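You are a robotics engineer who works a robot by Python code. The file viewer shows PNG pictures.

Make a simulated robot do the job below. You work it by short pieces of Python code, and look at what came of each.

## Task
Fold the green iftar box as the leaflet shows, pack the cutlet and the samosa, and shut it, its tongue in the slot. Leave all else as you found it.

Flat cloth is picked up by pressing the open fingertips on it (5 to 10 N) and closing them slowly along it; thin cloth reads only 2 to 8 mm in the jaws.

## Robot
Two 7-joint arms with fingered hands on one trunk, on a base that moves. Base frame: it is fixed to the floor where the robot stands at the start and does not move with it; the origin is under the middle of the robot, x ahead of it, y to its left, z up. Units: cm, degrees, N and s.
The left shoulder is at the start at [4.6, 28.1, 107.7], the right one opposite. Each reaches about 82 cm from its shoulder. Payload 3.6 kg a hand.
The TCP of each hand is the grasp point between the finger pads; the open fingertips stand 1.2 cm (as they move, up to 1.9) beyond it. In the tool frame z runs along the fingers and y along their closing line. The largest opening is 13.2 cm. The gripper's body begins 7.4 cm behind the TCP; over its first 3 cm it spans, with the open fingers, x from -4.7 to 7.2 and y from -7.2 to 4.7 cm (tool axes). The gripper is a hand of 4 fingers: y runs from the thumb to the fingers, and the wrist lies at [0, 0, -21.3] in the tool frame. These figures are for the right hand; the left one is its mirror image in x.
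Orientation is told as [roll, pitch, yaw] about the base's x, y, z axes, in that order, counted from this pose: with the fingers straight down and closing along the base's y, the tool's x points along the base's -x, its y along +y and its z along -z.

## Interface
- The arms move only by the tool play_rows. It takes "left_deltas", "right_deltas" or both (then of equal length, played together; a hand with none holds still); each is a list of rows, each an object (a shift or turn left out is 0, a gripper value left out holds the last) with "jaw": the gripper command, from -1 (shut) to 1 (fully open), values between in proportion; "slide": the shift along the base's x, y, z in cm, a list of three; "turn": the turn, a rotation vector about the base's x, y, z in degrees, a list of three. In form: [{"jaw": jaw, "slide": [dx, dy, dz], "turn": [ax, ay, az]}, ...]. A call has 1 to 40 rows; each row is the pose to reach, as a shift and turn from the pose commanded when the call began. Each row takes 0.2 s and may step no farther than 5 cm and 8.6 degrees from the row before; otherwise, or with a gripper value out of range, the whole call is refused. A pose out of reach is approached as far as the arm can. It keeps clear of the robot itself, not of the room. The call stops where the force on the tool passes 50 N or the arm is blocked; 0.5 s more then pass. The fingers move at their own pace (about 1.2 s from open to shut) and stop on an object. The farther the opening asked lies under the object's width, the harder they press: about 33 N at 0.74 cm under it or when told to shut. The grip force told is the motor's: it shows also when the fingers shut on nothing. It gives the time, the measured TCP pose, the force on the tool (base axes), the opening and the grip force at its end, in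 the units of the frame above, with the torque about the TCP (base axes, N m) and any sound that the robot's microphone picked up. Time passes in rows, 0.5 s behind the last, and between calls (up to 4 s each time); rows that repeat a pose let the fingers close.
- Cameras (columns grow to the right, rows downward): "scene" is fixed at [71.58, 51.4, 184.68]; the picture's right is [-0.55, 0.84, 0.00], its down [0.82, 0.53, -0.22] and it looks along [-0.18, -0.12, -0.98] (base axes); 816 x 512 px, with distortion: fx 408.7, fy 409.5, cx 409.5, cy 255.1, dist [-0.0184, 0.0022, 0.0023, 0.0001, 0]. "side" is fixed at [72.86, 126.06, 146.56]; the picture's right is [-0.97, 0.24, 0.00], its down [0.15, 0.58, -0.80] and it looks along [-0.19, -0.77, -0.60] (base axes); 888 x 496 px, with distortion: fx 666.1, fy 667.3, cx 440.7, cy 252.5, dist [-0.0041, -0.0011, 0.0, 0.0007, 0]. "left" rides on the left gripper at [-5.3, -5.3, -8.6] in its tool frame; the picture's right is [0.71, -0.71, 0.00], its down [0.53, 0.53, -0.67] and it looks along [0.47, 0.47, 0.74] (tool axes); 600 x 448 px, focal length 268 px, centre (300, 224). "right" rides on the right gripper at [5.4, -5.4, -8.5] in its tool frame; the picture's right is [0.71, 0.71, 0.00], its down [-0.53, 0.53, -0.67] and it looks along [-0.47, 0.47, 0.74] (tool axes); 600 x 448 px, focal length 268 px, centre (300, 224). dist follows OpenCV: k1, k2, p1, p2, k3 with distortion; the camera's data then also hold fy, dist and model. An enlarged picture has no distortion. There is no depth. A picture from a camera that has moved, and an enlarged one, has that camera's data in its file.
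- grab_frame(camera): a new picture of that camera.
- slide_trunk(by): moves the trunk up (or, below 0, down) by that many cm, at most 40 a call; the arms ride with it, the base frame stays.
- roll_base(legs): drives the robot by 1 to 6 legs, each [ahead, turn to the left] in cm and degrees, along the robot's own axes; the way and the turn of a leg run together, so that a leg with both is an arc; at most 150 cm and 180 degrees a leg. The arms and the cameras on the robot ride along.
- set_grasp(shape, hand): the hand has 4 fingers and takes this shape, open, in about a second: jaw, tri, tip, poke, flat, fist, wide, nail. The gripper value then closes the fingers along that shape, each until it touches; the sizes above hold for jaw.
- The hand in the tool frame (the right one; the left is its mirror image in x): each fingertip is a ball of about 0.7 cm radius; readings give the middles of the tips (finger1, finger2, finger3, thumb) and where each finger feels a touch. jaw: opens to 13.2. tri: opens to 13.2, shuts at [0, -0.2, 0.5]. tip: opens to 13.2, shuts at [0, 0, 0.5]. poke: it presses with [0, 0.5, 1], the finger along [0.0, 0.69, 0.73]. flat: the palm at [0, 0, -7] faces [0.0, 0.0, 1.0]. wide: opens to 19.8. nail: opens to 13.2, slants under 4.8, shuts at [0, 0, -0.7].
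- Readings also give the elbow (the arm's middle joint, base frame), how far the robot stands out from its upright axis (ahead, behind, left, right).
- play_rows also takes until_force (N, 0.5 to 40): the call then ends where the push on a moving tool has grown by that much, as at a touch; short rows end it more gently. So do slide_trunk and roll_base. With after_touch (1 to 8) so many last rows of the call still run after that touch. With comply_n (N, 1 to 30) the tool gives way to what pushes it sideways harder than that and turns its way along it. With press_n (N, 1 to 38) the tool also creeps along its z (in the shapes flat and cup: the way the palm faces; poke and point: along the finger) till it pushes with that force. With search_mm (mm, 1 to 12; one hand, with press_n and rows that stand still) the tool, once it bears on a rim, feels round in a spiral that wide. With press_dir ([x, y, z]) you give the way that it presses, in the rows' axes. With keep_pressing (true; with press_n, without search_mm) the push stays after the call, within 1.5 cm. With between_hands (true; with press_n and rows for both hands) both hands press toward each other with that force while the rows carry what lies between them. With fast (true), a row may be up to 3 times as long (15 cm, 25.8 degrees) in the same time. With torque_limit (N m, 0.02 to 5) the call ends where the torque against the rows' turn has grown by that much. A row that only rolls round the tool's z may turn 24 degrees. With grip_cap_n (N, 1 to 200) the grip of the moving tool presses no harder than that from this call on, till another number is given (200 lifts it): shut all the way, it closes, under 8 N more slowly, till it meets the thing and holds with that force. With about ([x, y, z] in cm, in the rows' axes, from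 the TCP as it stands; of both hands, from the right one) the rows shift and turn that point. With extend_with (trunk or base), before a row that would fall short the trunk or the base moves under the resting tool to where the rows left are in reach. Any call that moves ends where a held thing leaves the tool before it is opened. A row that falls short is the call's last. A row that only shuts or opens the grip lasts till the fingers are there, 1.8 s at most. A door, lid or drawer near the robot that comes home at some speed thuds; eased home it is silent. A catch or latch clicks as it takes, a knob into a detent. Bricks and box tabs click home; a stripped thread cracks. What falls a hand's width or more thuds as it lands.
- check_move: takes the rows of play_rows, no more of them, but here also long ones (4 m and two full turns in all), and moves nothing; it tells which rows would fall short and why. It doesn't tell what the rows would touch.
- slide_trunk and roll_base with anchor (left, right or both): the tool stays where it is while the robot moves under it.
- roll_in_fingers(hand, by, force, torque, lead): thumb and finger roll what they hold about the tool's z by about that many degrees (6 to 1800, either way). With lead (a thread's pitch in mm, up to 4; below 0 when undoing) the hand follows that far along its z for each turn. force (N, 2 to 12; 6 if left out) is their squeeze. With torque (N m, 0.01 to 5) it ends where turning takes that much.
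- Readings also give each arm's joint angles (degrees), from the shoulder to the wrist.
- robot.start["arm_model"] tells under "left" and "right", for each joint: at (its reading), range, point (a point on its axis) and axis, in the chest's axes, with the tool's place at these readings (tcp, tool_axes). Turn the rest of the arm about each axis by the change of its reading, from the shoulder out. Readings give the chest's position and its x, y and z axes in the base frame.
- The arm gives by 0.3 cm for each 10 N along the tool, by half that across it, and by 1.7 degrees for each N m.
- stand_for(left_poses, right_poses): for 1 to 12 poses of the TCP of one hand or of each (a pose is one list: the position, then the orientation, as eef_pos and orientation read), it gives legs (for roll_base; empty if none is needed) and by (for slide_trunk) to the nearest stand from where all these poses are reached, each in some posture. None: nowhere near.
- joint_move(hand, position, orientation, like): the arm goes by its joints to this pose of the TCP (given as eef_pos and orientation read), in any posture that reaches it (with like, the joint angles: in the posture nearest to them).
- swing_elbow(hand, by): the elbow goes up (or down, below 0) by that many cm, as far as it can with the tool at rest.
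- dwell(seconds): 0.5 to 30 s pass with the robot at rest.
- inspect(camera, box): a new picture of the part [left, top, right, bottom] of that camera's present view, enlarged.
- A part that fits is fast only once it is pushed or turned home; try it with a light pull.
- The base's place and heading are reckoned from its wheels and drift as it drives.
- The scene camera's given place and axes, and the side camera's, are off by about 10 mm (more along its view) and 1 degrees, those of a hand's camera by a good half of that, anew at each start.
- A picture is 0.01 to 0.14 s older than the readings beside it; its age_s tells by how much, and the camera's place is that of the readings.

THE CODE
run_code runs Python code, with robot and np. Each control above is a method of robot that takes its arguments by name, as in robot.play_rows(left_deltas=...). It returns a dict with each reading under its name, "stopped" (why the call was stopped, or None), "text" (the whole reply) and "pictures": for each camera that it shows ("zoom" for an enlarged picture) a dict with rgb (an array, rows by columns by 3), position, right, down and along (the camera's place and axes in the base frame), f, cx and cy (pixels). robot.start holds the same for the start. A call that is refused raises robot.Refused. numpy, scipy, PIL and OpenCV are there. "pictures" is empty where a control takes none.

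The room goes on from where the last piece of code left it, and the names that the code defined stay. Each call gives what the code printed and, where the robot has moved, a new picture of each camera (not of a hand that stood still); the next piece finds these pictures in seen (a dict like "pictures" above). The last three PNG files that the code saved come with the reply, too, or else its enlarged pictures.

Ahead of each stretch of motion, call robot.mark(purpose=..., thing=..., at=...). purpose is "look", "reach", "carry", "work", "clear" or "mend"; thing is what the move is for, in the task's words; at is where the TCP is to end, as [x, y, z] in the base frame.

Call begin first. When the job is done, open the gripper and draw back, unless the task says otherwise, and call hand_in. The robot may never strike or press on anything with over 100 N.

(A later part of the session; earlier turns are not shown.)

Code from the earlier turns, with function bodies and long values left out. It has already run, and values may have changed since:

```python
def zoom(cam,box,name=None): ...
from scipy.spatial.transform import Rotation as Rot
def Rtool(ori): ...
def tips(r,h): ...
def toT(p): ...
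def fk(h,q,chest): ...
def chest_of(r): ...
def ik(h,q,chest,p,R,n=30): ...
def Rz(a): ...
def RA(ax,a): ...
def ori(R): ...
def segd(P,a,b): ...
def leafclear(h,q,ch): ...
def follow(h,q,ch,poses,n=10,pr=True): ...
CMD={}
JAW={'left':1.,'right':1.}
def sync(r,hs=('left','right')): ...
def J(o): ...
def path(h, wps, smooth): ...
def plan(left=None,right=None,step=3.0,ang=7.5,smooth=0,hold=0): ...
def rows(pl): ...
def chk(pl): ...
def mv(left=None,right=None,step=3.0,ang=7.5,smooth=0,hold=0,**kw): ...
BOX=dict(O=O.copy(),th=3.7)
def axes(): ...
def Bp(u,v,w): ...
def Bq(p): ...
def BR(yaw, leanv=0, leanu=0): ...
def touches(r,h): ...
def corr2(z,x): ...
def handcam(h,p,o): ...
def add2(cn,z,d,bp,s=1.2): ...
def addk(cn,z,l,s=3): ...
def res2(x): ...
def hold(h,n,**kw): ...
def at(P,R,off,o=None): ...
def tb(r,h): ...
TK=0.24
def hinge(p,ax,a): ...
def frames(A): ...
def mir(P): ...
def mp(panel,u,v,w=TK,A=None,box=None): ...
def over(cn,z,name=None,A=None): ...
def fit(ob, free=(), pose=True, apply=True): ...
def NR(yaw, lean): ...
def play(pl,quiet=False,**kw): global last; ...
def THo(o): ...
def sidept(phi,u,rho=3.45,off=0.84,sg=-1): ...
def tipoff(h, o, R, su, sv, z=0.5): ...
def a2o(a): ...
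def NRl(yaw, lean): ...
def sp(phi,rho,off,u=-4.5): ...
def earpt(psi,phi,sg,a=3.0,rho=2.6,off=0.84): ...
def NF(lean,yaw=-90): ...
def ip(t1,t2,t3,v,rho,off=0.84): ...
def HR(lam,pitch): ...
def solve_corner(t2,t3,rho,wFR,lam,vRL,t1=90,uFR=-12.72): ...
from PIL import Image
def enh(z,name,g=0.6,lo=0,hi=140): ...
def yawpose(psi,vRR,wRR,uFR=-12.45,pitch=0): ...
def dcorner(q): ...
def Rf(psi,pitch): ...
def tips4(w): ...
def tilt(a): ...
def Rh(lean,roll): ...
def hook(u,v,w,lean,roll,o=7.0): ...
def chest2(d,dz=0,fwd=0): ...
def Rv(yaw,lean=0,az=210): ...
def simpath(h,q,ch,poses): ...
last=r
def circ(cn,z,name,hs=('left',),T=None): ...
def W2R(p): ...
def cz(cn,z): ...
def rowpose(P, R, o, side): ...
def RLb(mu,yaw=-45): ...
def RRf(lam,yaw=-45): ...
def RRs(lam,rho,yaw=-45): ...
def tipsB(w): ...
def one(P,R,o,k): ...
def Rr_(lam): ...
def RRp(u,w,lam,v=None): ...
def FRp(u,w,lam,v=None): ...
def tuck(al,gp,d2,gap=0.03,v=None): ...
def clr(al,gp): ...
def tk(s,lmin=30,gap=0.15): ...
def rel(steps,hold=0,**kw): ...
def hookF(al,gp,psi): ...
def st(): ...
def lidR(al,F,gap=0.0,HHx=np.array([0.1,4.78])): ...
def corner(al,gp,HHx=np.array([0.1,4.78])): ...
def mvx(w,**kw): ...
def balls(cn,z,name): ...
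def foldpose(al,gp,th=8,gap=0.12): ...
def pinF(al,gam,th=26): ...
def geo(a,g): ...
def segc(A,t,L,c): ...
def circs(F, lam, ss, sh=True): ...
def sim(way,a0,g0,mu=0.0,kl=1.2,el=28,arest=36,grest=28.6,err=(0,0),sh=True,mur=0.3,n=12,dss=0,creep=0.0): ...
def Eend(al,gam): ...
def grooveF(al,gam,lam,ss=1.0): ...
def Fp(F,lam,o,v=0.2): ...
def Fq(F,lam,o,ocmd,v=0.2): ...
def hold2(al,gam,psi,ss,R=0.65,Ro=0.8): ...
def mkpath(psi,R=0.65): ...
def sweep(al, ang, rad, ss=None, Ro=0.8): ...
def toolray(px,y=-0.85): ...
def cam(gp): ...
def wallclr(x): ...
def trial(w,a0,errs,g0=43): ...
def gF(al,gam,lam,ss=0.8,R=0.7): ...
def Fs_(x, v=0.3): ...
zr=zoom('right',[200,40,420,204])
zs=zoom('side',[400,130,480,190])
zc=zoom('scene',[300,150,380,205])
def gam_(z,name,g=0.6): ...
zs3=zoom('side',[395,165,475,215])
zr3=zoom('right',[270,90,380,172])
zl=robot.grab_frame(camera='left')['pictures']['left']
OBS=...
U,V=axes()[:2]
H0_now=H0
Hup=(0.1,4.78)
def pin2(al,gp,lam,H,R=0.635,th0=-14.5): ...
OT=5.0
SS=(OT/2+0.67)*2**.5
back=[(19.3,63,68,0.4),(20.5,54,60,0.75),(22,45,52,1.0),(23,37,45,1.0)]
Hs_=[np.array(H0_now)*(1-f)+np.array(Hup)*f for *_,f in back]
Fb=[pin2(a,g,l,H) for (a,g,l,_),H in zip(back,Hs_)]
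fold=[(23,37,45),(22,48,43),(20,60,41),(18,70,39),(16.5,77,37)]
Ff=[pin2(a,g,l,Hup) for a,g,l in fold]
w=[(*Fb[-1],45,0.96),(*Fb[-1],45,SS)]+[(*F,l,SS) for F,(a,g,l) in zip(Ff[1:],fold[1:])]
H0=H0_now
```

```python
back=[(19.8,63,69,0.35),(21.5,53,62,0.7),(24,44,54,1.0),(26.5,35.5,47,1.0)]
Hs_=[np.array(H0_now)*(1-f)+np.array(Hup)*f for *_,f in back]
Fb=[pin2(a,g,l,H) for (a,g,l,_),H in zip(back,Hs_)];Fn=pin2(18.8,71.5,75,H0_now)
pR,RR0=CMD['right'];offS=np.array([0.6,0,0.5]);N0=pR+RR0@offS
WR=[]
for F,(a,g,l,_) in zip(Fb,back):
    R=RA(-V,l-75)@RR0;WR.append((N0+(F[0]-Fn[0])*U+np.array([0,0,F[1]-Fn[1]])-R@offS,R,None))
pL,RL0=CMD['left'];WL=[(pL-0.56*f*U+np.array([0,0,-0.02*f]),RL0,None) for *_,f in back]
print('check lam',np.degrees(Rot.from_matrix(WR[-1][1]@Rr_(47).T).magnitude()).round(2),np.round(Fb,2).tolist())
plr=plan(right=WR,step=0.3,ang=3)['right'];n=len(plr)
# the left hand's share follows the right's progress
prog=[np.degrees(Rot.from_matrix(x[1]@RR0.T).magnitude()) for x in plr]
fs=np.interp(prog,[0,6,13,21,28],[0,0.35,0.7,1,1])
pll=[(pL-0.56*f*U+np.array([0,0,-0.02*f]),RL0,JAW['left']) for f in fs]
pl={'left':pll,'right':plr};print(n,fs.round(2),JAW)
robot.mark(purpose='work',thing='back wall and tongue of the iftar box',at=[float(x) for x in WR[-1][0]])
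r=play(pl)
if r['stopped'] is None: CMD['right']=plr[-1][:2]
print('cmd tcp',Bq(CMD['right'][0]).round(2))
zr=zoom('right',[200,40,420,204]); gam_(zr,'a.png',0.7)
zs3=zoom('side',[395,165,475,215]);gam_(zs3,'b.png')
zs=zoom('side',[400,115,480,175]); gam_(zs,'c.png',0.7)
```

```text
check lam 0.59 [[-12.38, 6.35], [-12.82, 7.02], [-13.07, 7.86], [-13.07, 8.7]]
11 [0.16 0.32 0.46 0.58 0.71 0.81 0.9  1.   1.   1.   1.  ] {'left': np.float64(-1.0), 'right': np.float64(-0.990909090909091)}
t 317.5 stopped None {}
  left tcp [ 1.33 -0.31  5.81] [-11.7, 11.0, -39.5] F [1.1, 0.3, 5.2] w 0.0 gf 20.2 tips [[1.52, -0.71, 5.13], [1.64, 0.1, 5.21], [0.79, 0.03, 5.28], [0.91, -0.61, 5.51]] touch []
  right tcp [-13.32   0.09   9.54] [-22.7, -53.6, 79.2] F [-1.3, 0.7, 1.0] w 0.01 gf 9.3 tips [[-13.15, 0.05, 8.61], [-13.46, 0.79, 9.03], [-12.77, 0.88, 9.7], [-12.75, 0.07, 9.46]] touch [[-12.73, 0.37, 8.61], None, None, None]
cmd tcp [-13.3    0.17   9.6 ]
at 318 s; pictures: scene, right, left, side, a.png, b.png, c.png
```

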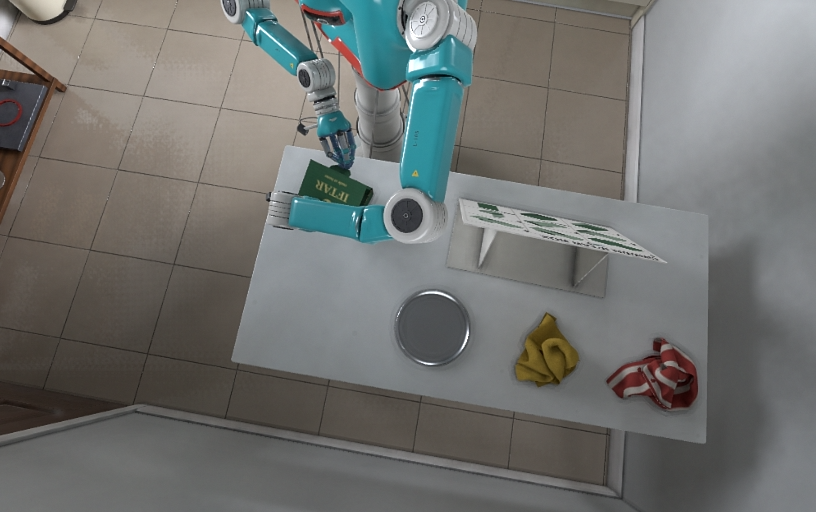

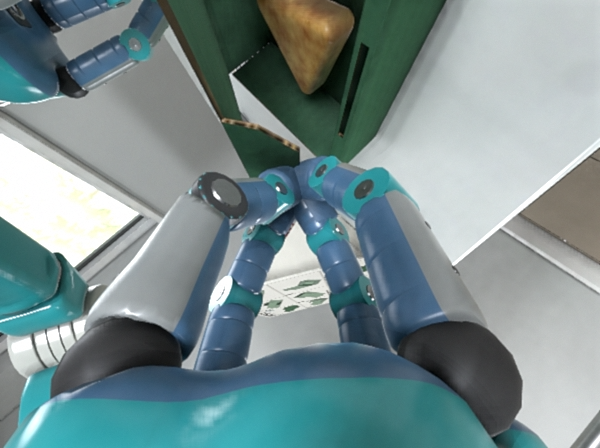

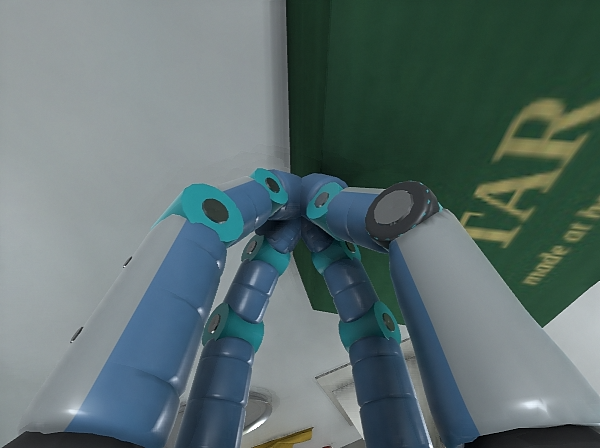

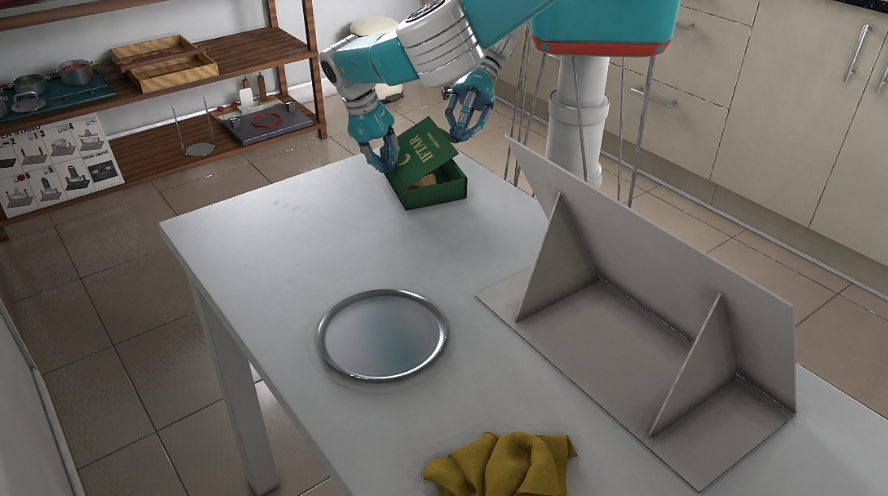

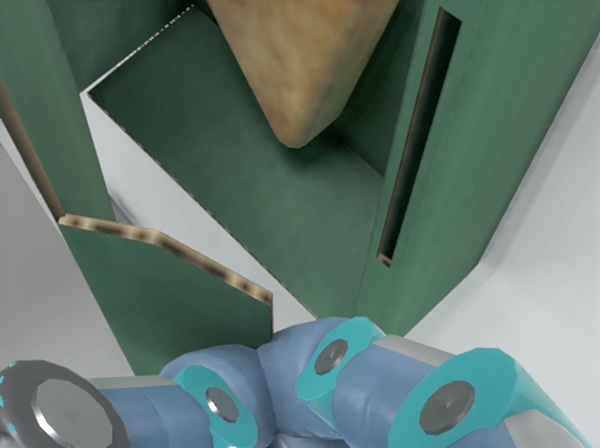

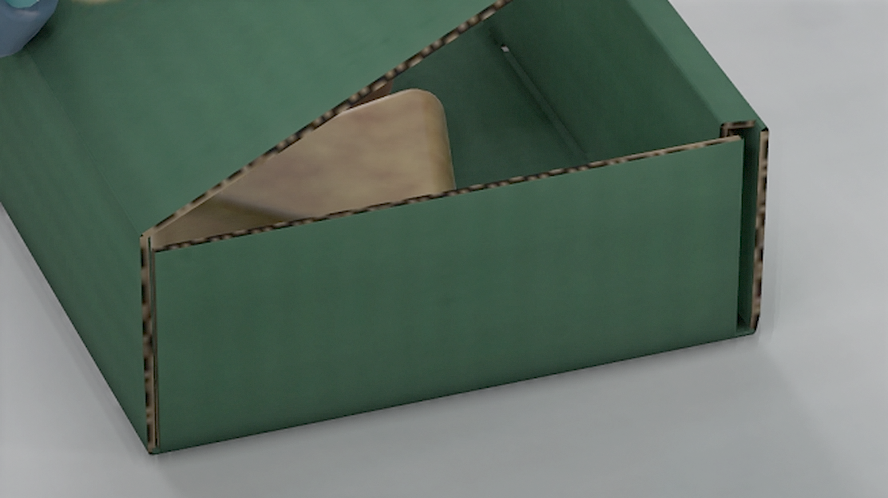

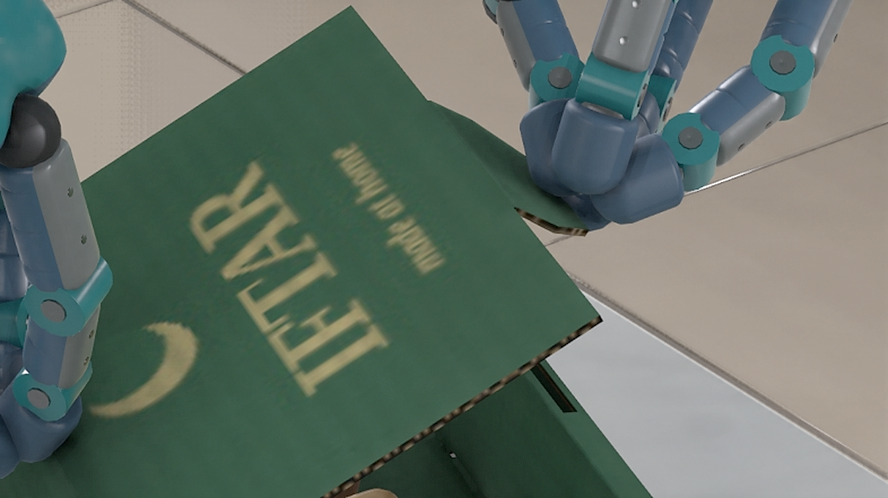

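```python
zc=zoom('scene',[300,150,380,205]);gam_(zc,'a.png',0.7)
OBS=[('side',zs3,{('sL',-0.04,12.49,0):(155,251),('sL',-11.46,12.49,0):(741,139),('f',-16.24,8.2,TK/2):(764,130),('f',-11.85,8.2,TK/2):(756,329),('b',4.73,8.1,TK/2):(145,236),('b',0.1,8.1,TK/2):(151,451)}),
 ('right',zr,{('g',16.33,-2.81,TK/2):(62,220),('g',17.52,-2.81,TK/2):(159,237),('g',18.91,-1.81,TK/2):(272,299),('sL',-0.04,12.49,TK):(89,94),('st',-16.39,-3,0):(461,21),('st',-16.76,-3,0):(440,7),('st',-16.39,3,0):(391,268),('st',-16.76,3,0):(378,259)}),
 ('side',zs,{('l',16.33,8.1,TK/2):(602,319),('l',16.33,-8.1,0):(351,5),('g',18.91,1.81,TK/2):(587,233),('g',16.33,2.81,TK/2):(517,210),('st',-16.39,3,0):(578,411)})]
Bold=dict(BOX);fit(OBS,free=('b','l','g','f','sL'));U,V=axes()[:2]
H0=tuple(Bq(mp('l',4.73,0,TK/2))[[0,2]]);print('H0',np.round(H0,2));st()
print('slot',Bq(mp('st',-16.39,0,0)).round(2),Bq(mp('st',-16.76,0,0)).round(2),'tips',Bq(tips(last,'right')).round(2).tolist())
over('right',zr,'b.png');over('scene',zc,'c.png');
```

```text
pose [54.73 16.13] 6.66 {'b': 90.5, 'l': 63.1, 'g': 60.8, 'f': 88.6, 'sL': 87.1} res [ 0.02 -0.    0.04 -0.06 -0.   -0.04 -0.06  0.    0.01 -0.03  0.01 -0.03
  0.07 -0.01  0.04  0.01  0.04  0.01 -0.09  0.03  0.    0.08 -0.03  0.05
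 -0.04  0.04 -0.06  0.01  0.01 -0.05 -0.1  -0.02 -0.03 -0.02 -0.06 -0.02
 -0.05 -0.04]
H0 [0.06 4.78]
al 26.4 gp 34.4 gam 60.8 T [-10.32   0.     9.95] tip [-12.45  -0.     8.49] F [-13.1    0.18   8.61] along 0.46 norm 0.34 psi 54.0
slot [-11.8    0.     4.66] [-11.44  -0.     4.7 ] tips [[-13.1, 0.18, 8.61], [-13.41, 0.91, 9.03], [-12.72, 1.01, 9.7], [-12.7, 0.19, 9.46]]
at 318 s; pictures: a.png, b.png, c.png
```

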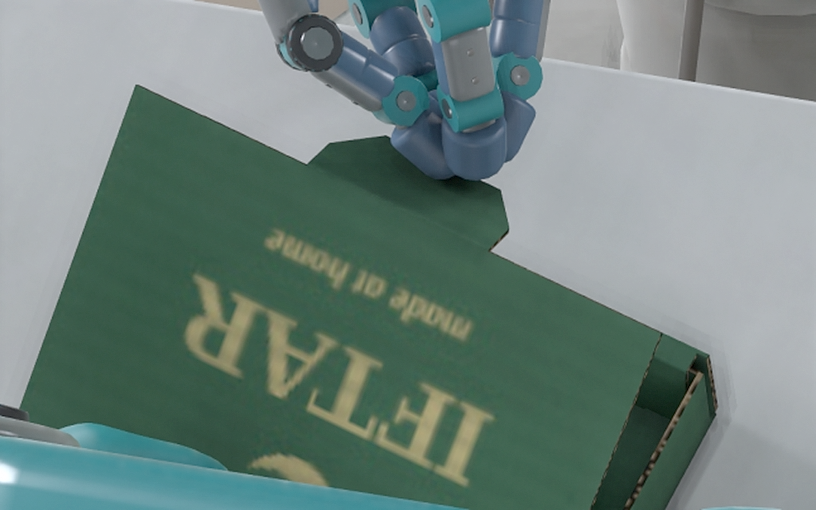

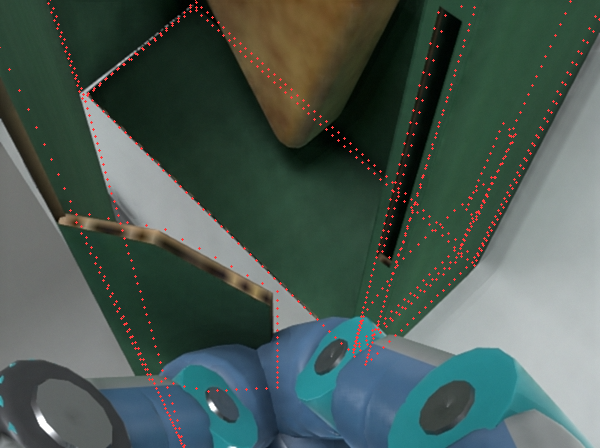

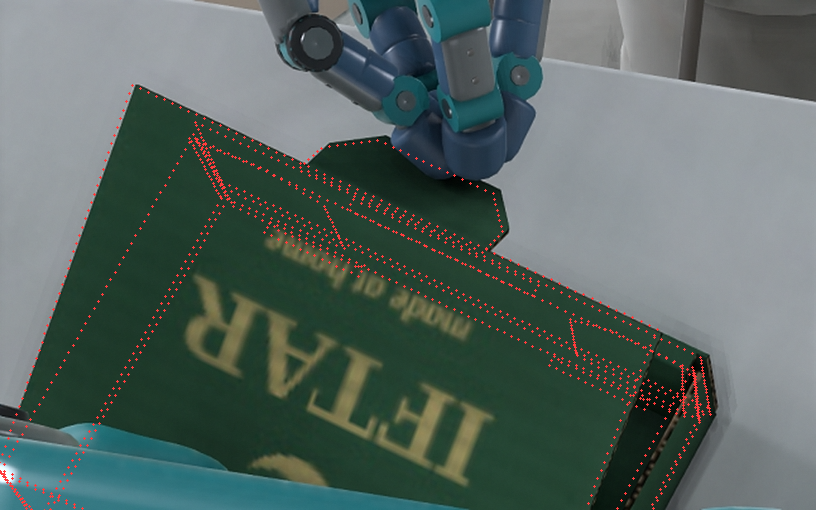

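```python
pR,RR0=CMD['right'];N0=pR+RR0@offS;Ft=np.array([-13.08,8.63]);print('N0',Bq(N0).round(2))
LAM0=47.0;OT=5.0;SS=(OT/2+0.65)*2**.5;Hx=np.array(H0)
def P_(F,lam,o=None):
    o=OT if o is None else o;R=RA(-V,lam-LAM0)@RR0;rad=o/2+0.65+0.12*max(0,1-o/2)
    return (N0+(F[0]-Ft[0])*U+np.array([0,0,F[1]-Ft[1]])-R@np.array([rad,0,0.5]),R,o)
C0=corner(26.4,34.4,Hx)[0];d0=Ft-C0;th0=np.degrees(np.arctan2(d0[1],-d0[0]));R0_=np.linalg.norm(d0);print('theta0',round(th0,1),round(R0_,2))
def pin3(al,gp,lam,R=0.62):
    C,tp,t,n,T=corner(al,gp,Hx);th=th0+(LAM0-lam);psi=90-gp-th
    return C+R*np.array([-np.cos(np.radians(th)),np.sin(np.radians(th))]) if psi>=0 else C+R*n+R*np.radians(psi)*t
def face(al,tipu,wF,R=0.76,Ro=0.82):
    a=np.radians(al);T=Hx+11.6*np.array([-np.cos(a),np.sin(a)]);g=np.arccos((T[0]-tipu)/2.58);t=np.array([-np.cos(g),-np.sin(g)]);n=np.array([-np.sin(g),np.cos(g)])
    s=(wF-T[1]-R*n[1])/t[1];F=T+s*t+R*n;m=np.array([np.sin(a),np.cos(a)]);e=np.array([np.cos(a),-np.sin(a)]);dn=Ro-(F-T)@m;Rr=F+dn*m+np.sqrt(SS**2-dn**2)*e
    return F,np.degrees(np.arctan2(*(Rr-F)[::-1])),dict(gp=round(np.degrees(g),1),d2=round(s,2),tipw=round(T[1]+2.58*t[1],2),d1=round((Rr-T)@e,2))
Wo=[P_(Ft,LAM0,o) for o in(0.8,1.7,2.6,3.5,4.3)]
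fold=[(26,37,46),(24,47,42),(21.5,59,38),(19,69,36),(17,76,34.5)]
Ff=[(pin3(a,g,l),l) for a,g,l in fold]
Ff+=[face(15.6,-11.62,5.75)[:2],face(14.0,-11.62,5.65)[:2]]
print([(F.round(2).tolist(),round(l,1)) for F,l in Ff],face(14.0,-11.62,5.65)[2],[round(lidR(a,F,0,Hx)[0],1) for (a,g,l),(F,_) in zip(fold,Ff)])
w=[(*Ft,47,0.96),(*Ft,47,SS)]+[(*F,l,SS) for F,l in Ff]
for K,mu in[(3,0.15),(3,0.25),(3,0.4),(3,0.8),(10,0.25),(10,0.6)]:
    print(K,mu,[(lambda o:(o[0][-1],float(o[2][0])))(sim(w,26.4,60.8,mu,kl=kl,el=45,arest=36,grest=43,sh=False,K=K,n=10,err=np.array(e))) for e,kl in[((-.05,0),1),((-.05,0),.7),((-.05,0),1.3),((0,.08),1),((-.1,-.06),1)]])
```

```text
N0 [-13.06   0.25   8.85]
theta0 5.2 0.56
[([-13.11, 8.48], 46), ([-12.99, 7.8], 42), ([-12.76, 7.03], 38), ([-12.54, 6.36], 36), ([-12.36, 5.89], 34.5), ([-12.32, 5.75], np.float64(30.6)), ([-12.29, 5.65], np.float64(27.7))] {'gp': np.float64(80.5), 'd2': np.float64(2.09), 'tipw': np.float64(5.04), 'd1': np.float64(2.73)} [np.float64(21.9), np.float64(25.7), np.float64(29.3), np.float64(31.8), np.float64(33.2)]
3 0.15 [((3, 45), -13.44), ((3, 44), -13.46), ((14, 43), -13.45), ((3, 44), -13.45), ((14, 43), -13.46)]
3 0.25 [((14, 92), -11.75), ((14, 92), -11.75), ((14, 92), -11.75), ((15, 93), -11.69), ((14, 90), -11.81)]
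3 0.4 [((14, 92), -11.74), ((14, 92), -11.74), ((14, 92), -11.74), ((15, 93), -11.68), ((14, 90), -11.8)]
3 0.8 [((36, 94), -10.68), ((36, 94), -10.69), ((36, 94), -10.67), ((15, 93), -11.67), ((36, 94), -10.68)]
10 0.25 [((14, 94), -11.65), ((14, 94), -11.65), ((14, 94), -11.65), ((15, 95), -11.59), ((14, 92), -11.72)]
10 0.6 [((14, 94), -11.65), ((14, 94), -11.65), ((36, 89), -10.89), ((15, 95), -11.59), ((14, 92), -11.71)]
at 318 s; pictures: none, as the robot has not moved
```

```python
offm=(tips(last,'right')[0]-np.array(last['right_eef_pos']))@Rtool(last['right_orientation']);print('nose in tool',offm.round(2))
N0=pR+RR0@(0.75*offm+0.25*offS);print('N0',Bq(N0).round(2));Ft=np.array([-13.08,8.65])
d0=Ft-C0;th0=np.degrees(np.arctan2(d0[1],-d0[0]))
Wo=[P_(Ft,LAM0,o) for o in(0.8,1.7,2.6,3.5)]+[P_(Ft+[0,-0.03],LAM0-0.5,4.3)]
Ff=[(pin3(a,g,l,0.6),l) for a,g,l in fold]+[face(15.6,-11.62,5.75)[:2],face(14.0,-11.62,5.65)[:2]]
WF=[P_(F,l) for F,l in Ff]
pl1=plan(right=Wo,step=0.45,ang=3);c0=CMD['right'];j0=JAW['right'];CMD['right']=Wo[-1][:2];JAW['right']=pl1['right'][-1][2]
pl2=plan(right=WF[:5],step=0.34,ang=3);CMD['right']=WF[4][:2];JAW['right']=pl2['right'][-1][2];pl3=plan(right=WF[5:],step=0.2,ang=2);CMD['right']=c0;JAW['right']=j0
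pl={'right':pl1['right']+pl2['right']+pl3['right']};print([len(x['right']) for x in(pl1,pl2,pl3)],[round(x[2],2) for x in pl['right'][:9]])
robot.mark(purpose='work',thing='tongue of the iftar box',at=[float(x) for x in WF[-1][0]])
r=play(pl,until_force=14)
if r['stopped'] is None: CMD['right']=pl['right'][-1][:2]
print('cmd tips',tipsB((*CMD['right'],OT)).round(2).tolist(),r['left_wrist_force'])
zr=zoom('right',[230,20,450,184]); gam_(zr,'a.png',0.7)
zs3=zoom('side',[395,165,475,215]);gam_(zs3,'b.png')
zs=zoom('side',[410,135,480,185]); gam_(zs,'c.png',0.7)
```

```text
nose in tool [0.74 0.05 0.59]
N0 [-13.07   0.25   8.72]
[5, 10, 4] [np.float64(-0.88), np.float64(-0.74), np.float64(-0.61), np.float64(-0.48), np.float64(-0.35), np.float64(-0.24), np.float64(-0.24), np.float64(-0.24), np.float64(-0.24)]
t 320.9 stopped stopped in row 14 (right hand): the force on the tool changed by as much as was asked; the commanded pose now lies on the row's line, as far along as the tool got {}
  right tcp [-12.25   1.99   9.68] [-7.6, -50.0, 67.6] F [0.9, 0.2, -0.2] w 5.14 gf 0.1 tips [[-12.96, 0.52, 6.94], [-14.63, 4.08, 9.12], [-11.02, 4.06, 11.78], [-9.19, 0.4, 9.6]] touch []
cmd tips [[-13.0, 0.51, 6.93], [-14.6, 4.1, 9.09], [-11.02, 4.07, 11.79], [-9.42, 0.49, 9.63]] [0.0, 0.6, -0.5]
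at 321 s; pictures: scene, right, left, side, a.png, b.png, c.png
```

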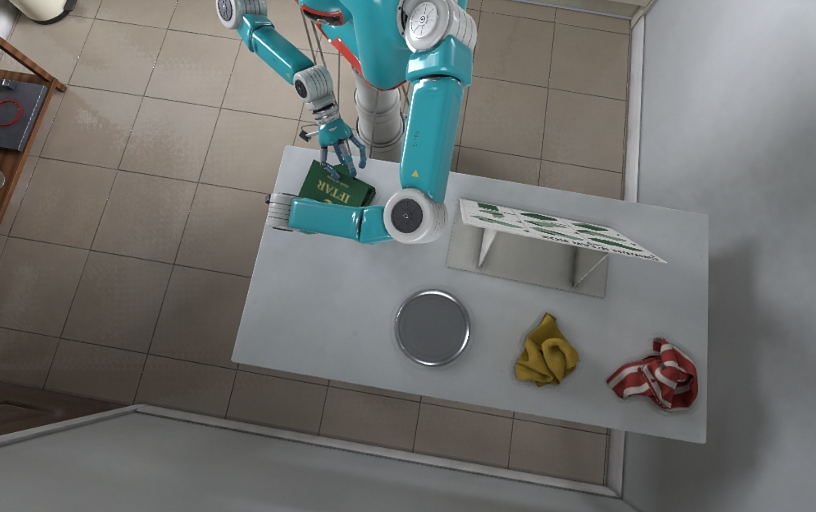

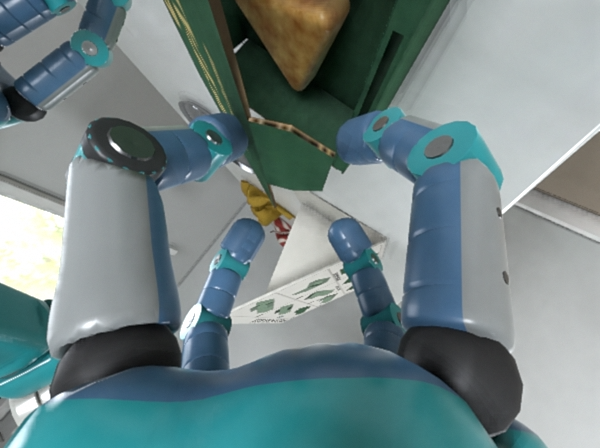

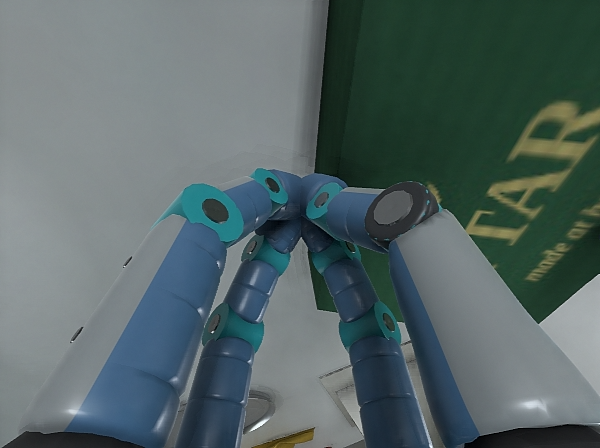

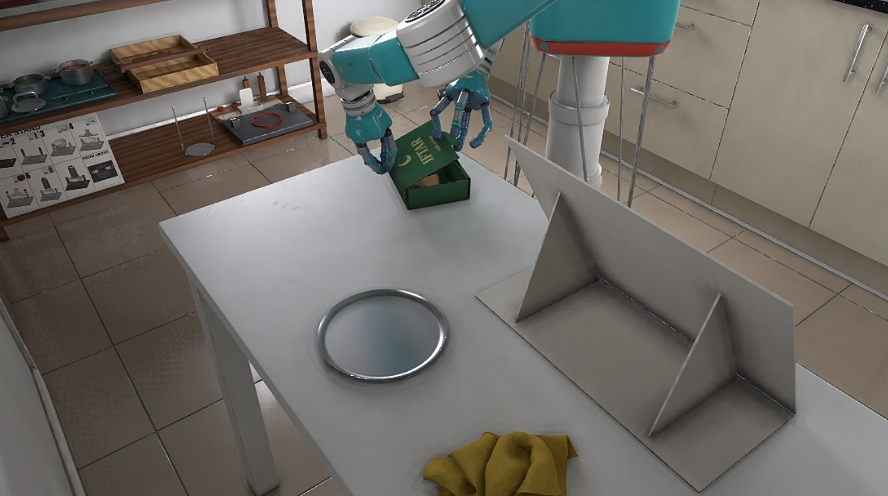

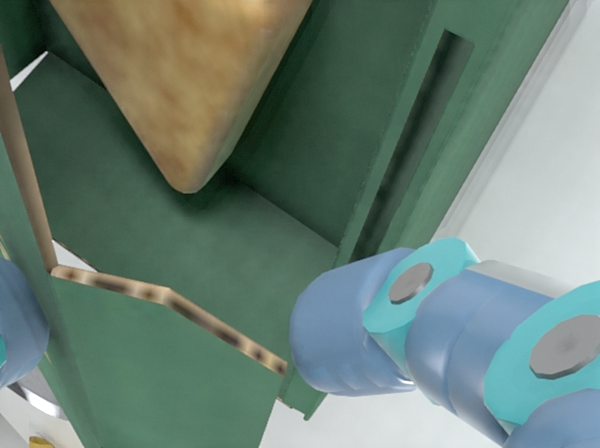

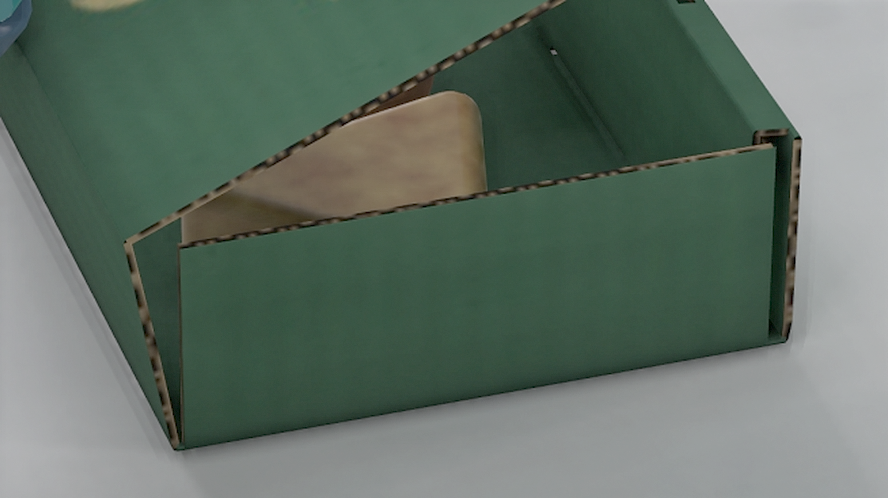

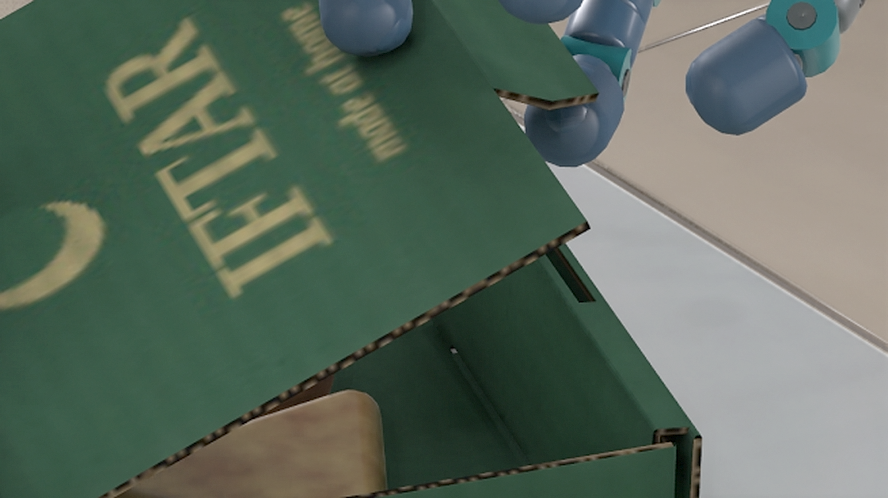

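```python
print(r['text'])
print('left tcp',Bq(r['left_eef_pos']).round(2),Bq(tips(r,'left')).round(2).tolist(),r['left_orientation'])
zc=zoom('scene',[290,145,390,215]);gam_(zc,'a.png',0.7)
zs2=zoom('side',[355,110,495,215]);gam_(zs2,'b.png',0.7)
```

```text
clock: 320.9
left_eef_pos: [56.64, 16.3, 83.48]
left_orientation: [-11.1, 10.5, -39.1]
left_wrist_force: [0.0, 0.6, -0.5]
left_moment: [0.02, 0.0, -0.01]
left_width: 0.0
left_gripper_force: 19.9
left_shape: jaw
left_fingertips: [[-0.54, -0.02, 0.6], [-0.03, 0.62, 0.49], [0.51, -0.02, 0.66], [0.02, -0.44, 0.41]]
left_joint angles: [53.1, 54.8, -75.7, 95.9, 85.9, -72.6, 119.4]
left_elbow: [51.43, 41.74, 115.02]
right_eef_pos: [42.33, 16.69, 87.65]
right_orientation: [-7.6, -50.0, 67.6]
right_wrist_force: [0.9, 0.2, -0.2]
right_moment: [0.0, 0.01, 0.0]
right_width: 5.14
right_gripper_force: 0.1
right_shape: jaw
right_fingertips: [[3.15, -0.03, 0.52], [0.0, 3.18, 0.46], [-3.16, -0.01, 0.5], [0.0, -3.41, 0.58]]
right_joint angles: [38.9, -0.6, -79.4, 95.2, 17.1, -50.3, -70.8]
right_elbow: [25.26, -24.73, 99.99]
right joints allow a turn about the tool's z of: [30.0, -120.0]
trunk travel left (down, up): [-52.0, 15.6]
robot x, y, heading: [12.08, 3.37, -18.4]
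stands out: [49.0, 25.4, 55.5, 34.7]
chest position: [12.19, 3.56, 124.29]
chest axes: [[0.9481, -0.318, -0.0081], [0.318, 0.9481, -0.0001], [0.0077, -0.0025, 1.0]]
stopped in row 14 (right hand): the force on the tool changed by as much as was asked; the commanded pose now lies on the row's line, as far along as the tool got
left tcp [ 1.91 -0.05  5.51] [[2.11, -0.45, 4.84], [2.23, 0.36, 4.91], [1.38, 0.29, 4.97], [1.49, -0.36, 5.2]] [-11.1, 10.5, -39.1]
at 321 s; pictures: a.png, b.png
```

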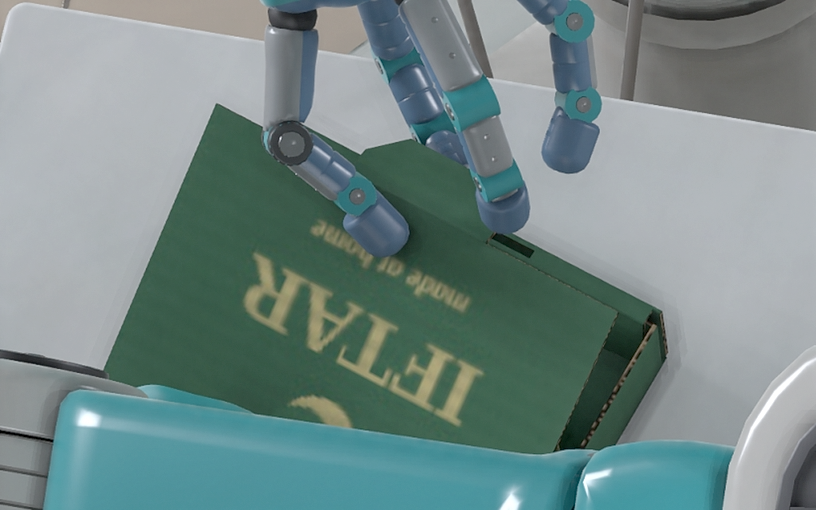

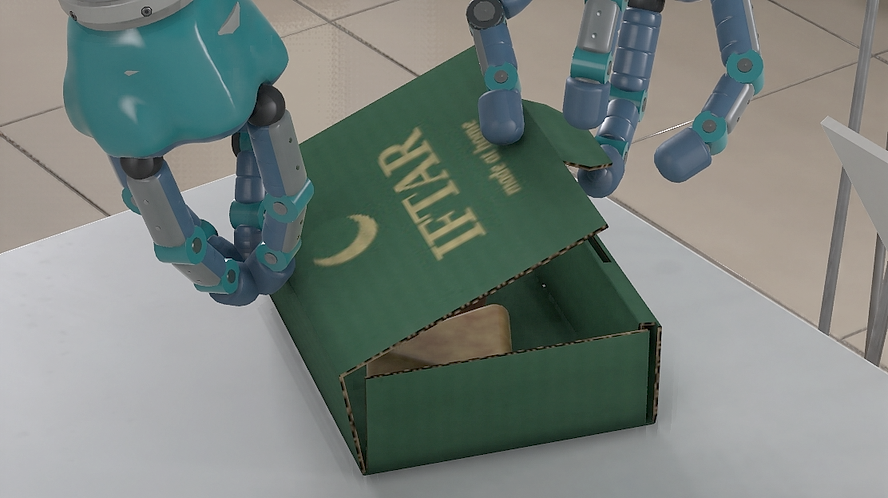

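```python
OBS=[('side',zs3,{('sL',-0.04,12.49,0):(179,245),('sL',-11.46,12.49,0):(775,148),('f',-16.24,8.2,TK/2):(797,140),('f',-11.85,8.2,TK/2):(788,339),('b',4.73,8.1,TK/2):(128,244),('b',0.1,8.1,TK/2):(176,447)}),
 ('right',zr,{('g',16.33,-2.81,TK/2):(53,272),('g',17.52,-2.81,TK/2):(166,295),('g',18.91,-1.81,TK/2):(286,369),('st',-16.39,-3,0):(474,43),('st',-16.76,-3,0):(445,29)}),
 ('scene',zc,{('f',-16.24,8.2,0):(663,311),('l',16.33,-8.1,0):(217,103),('l',16.33,8.1,0):(619,315),('st',-16.39,3,0):(535,252),('g',17.52,-2.81,0):(414,139)}),
 ('side',zs,{('l',16.33,8.1,TK/2):(589,227),('g',18.91,1.81,TK/2):(597,97),('g',16.33,2.81,TK/2):(497,92),('st',-16.39,3,0):(595,300)})]
Bold=dict(BOX);fit(OBS,free=('b','l','g','f','sL'));U,V=axes()[:2]
H0=tuple(Bq(mp('l',4.73,0,TK/2))[[0,2]]);print('H0',np.round(H0,2));st()
print('slot',Bq(mp('st',-16.39,0,0)).round(2),Bq(mp('st',-16.76,0,0)).round(2),'tips',Bq(tips(last,'right')).round(2).tolist())
print('left',Bq(tips(last,'left')).round(2).tolist(),'edge',Bq(mp('b',4.73,0,0)).round(2),Bq(mp('l',4.73,0,0)).round(2))
over('side',zs2,'a.png');over('scene',zc,'b.png');
zl=zoom('left',[200,100,420,264]);over('left',zl,'c.png');
```

```text
pose [53.9 16.1] 4.04 {'b': 80.1, 'l': 76.8, 'g': 46.3, 'f': 89.2, 'sL': 87.7} res [ 0.02  0.02  0.01 -0.05 -0.02 -0.01 -0.02  0.03 -0.03 -0.04  0.01 -0.02
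  0.05  0.06  0.04  0.1  -0.01  0.07 -0.11  0.24 -0.13  0.22 -0.11 -0.07
 -0.08 -0.02 -0.14 -0.15 -0.1  -0.09 -1.84  0.33  0.01  0.02  0.    0.08
 -0.02  0.06  0.01  0.02]
H0 [0.9  4.71]
al 23.1 gp 23.2 gam 46.3 T [-9.77 -0.    9.26] tip [-12.14   0.     8.25] F [-12.14  -0.1    6.94] along 0.51 norm -1.32 psi 159.0
slot [-11.75   0.     4.66] [-11.39  -0.     4.69] tips [[-12.14, -0.1, 6.94], [-13.97, 3.38, 9.12], [-10.36, 3.53, 11.78], [-8.36, -0.05, 9.6]]
left [[2.97, -0.38, 4.84], [3.04, 0.43, 4.91], [2.2, 0.32, 4.97], [2.34, -0.32, 5.2]] edge [ 1.02 -0.    4.69] [ 0.95 -0.    4.82]
at 321 s; pictures: a.png, b.png, c.png
```

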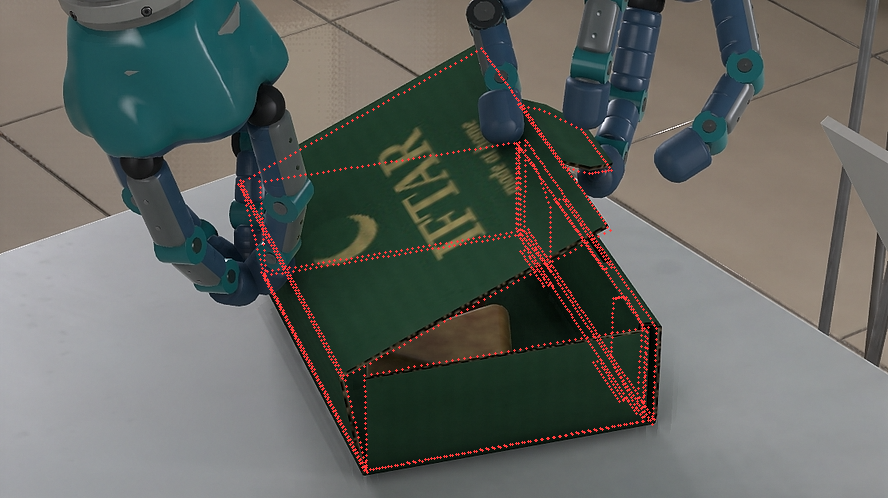

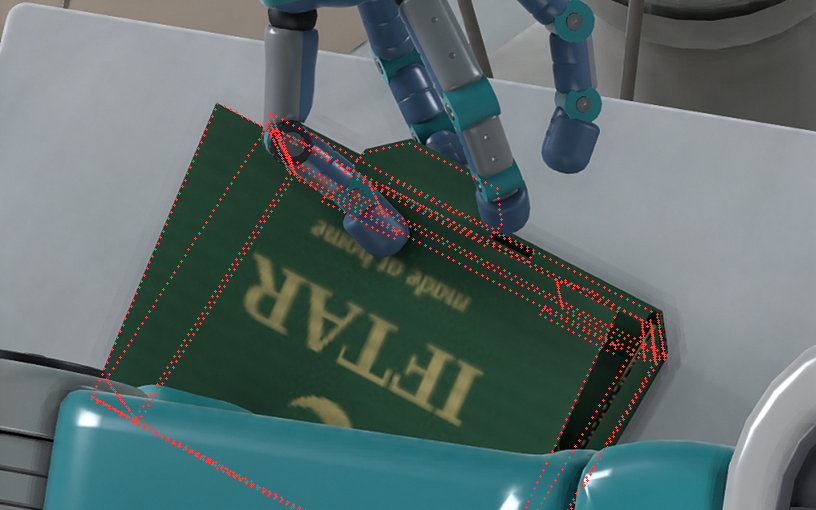

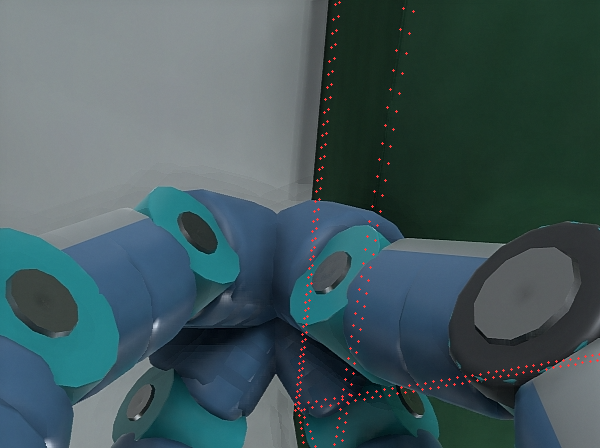

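```python
sync(last)
OT=5.0;SS=(OT/2+0.67)*2**.5;H0=(0.1,4.78)
x=sweep(18,4,3.1);print(np.round(x,2))
WR=[Fp((-13.15,6.95),33,OT,0.1),Fp((-13.8,7.4),24,OT,0.2),Fp(x[:2],x[2],OT,0.2)]
pL,RL0=CMD['left'];WL=[(pL-0.15*U+[0,0,0.25],RL0,None),(pL-0.4*U+[0,0,0.38],RL0,None),(pL-0.55*U+[0,0,0.42],RL0,None)]
robot.mark(purpose='mend',thing='back wall and tongue of the iftar box',at=[float(v) for v in WR[-1][0]])
pl=plan(left=WL,right=WR,step=0.45,ang=4);r=play(pl)
if r['stopped'] is None: CMD['right']=pl['right'][-1][:2]
zs3=zoom('side',[395,165,475,215]);gam_(zs3,'a.png')
zl=zoom('left',[200,100,420,264]);over('left',zl,'b.png');
```

```text
[-14.02   8.15   7.94   4.48]
t 323.4 stopped None {}
  left tcp [2.18 0.   6.02] [-11.0, 10.4, -39.1] F [0.5, 0.0, -0.1] w 0.0 gf 20.1 tips [[2.4, -0.38, 5.35], [2.47, 0.43, 5.43], [1.63, 0.32, 5.48], [1.77, -0.31, 5.71]] touch []
  right tcp [-12.02   1.6   10.21] [21.4, -30.4, 45.7] F [0.2, 0.5, 0.1] w 4.97 gf 0.0 tips [[-13.97, 0.08, 8.19], [-14.37, 3.69, 10.84], [-9.92, 3.7, 11.4], [-9.51, 0.18, 8.77]] touch []
at 323 s; pictures: scene, right, left, side, a.png, b.png
```

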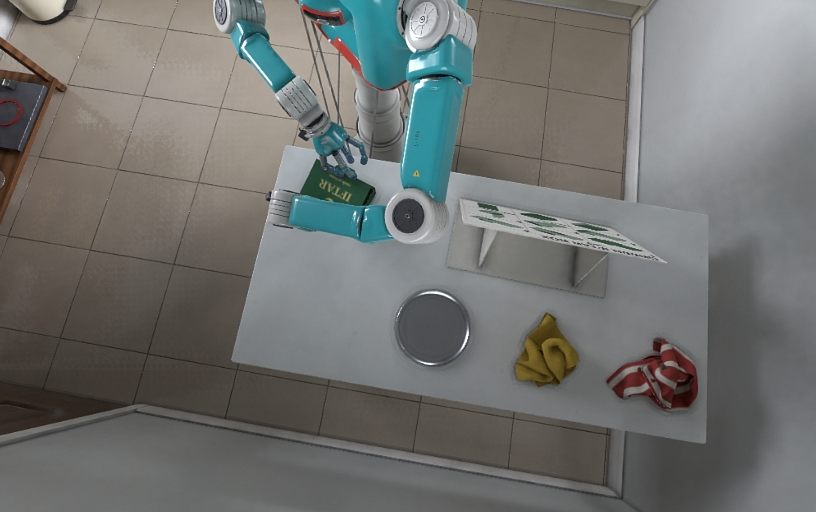

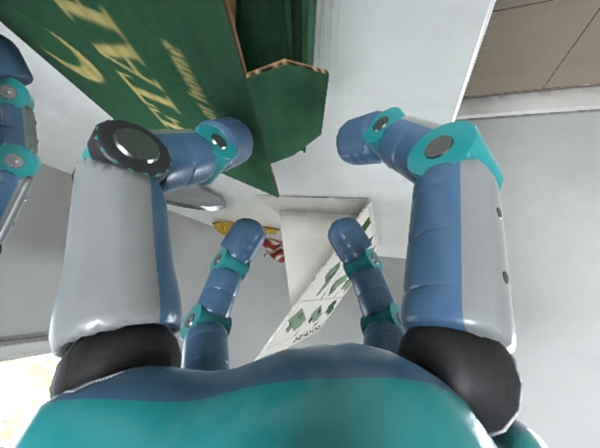

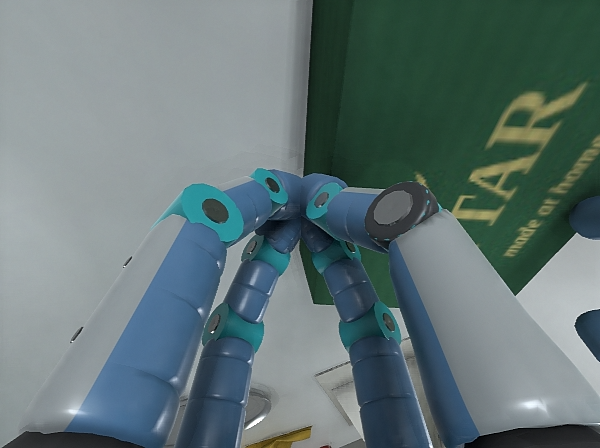

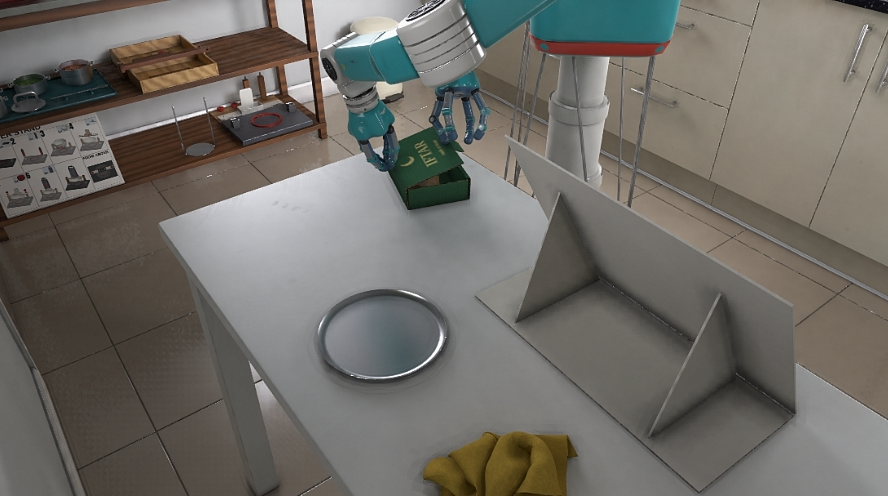

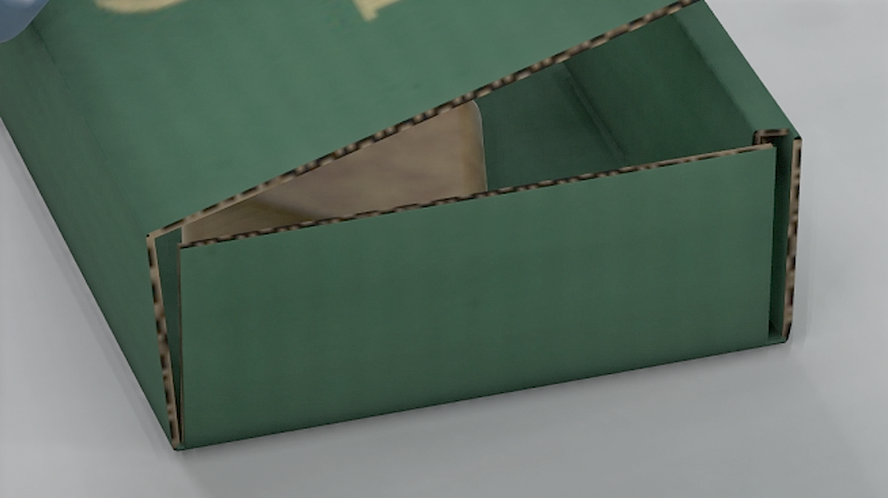

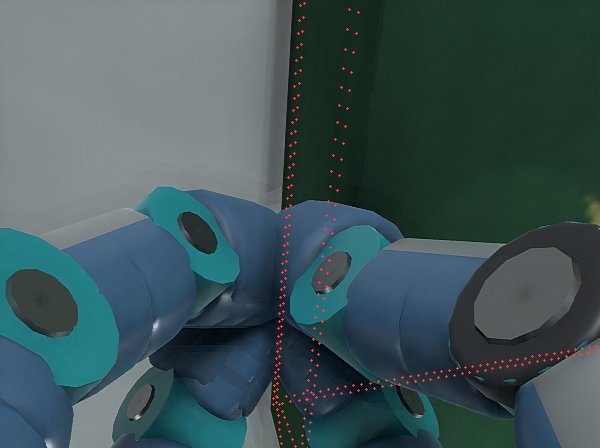

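```python
pL,RL0=CMD['left']
robot.mark(purpose='work',thing='back wall of the iftar box',at=[float(v) for v in pL-0.9*U+[0,0,-0.3]])
r=play({'left':[(pL-0.48*U+[0,0,-0.05],RL0,JAW['left'])]})
pL,RL0=CMD['left']
r=play({'left':[(pL-s*U,RL0,JAW['left']) for s in(0,0,0.12,0.26,0.4,0.4)]},press_n=7,press_dir=[0,0,-1],keep_pressing=True)
zs3=zoom('side',[395,165,475,215]);gam_(zs3,'a.png')
zr=zoom('right',[220,20,440,184]); gam_(zr,'b.png',0.7)
zs=zoom('side',[410,120,490,180]); gam_(zs,'c.png',0.7)
```

```text
t 323.9 stopped None {}
  left tcp [1.57 0.06 6.03] [-10.9, 10.4, -39.3] F [-0.9, -1.3, -0.5] w 0.0 gf 19.7 tips [[1.79, -0.33, 5.36], [1.87, 0.49, 5.44], [1.02, 0.38, 5.49], [1.16, -0.26, 5.72]] touch []
t 325.6 stopped None {}
  left tcp [1.23 0.02 4.59] [-11.1, 10.4, -39.1] F [0.7, -0.1, 0.9] w 0.0 gf 19.9 tips [[1.44, -0.37, 3.92], [1.52, 0.45, 3.99], [0.67, 0.34, 4.05], [0.82, -0.3, 4.28]] touch []
at 326 s; pictures: scene, left, side, a.png, b.png, c.png
```

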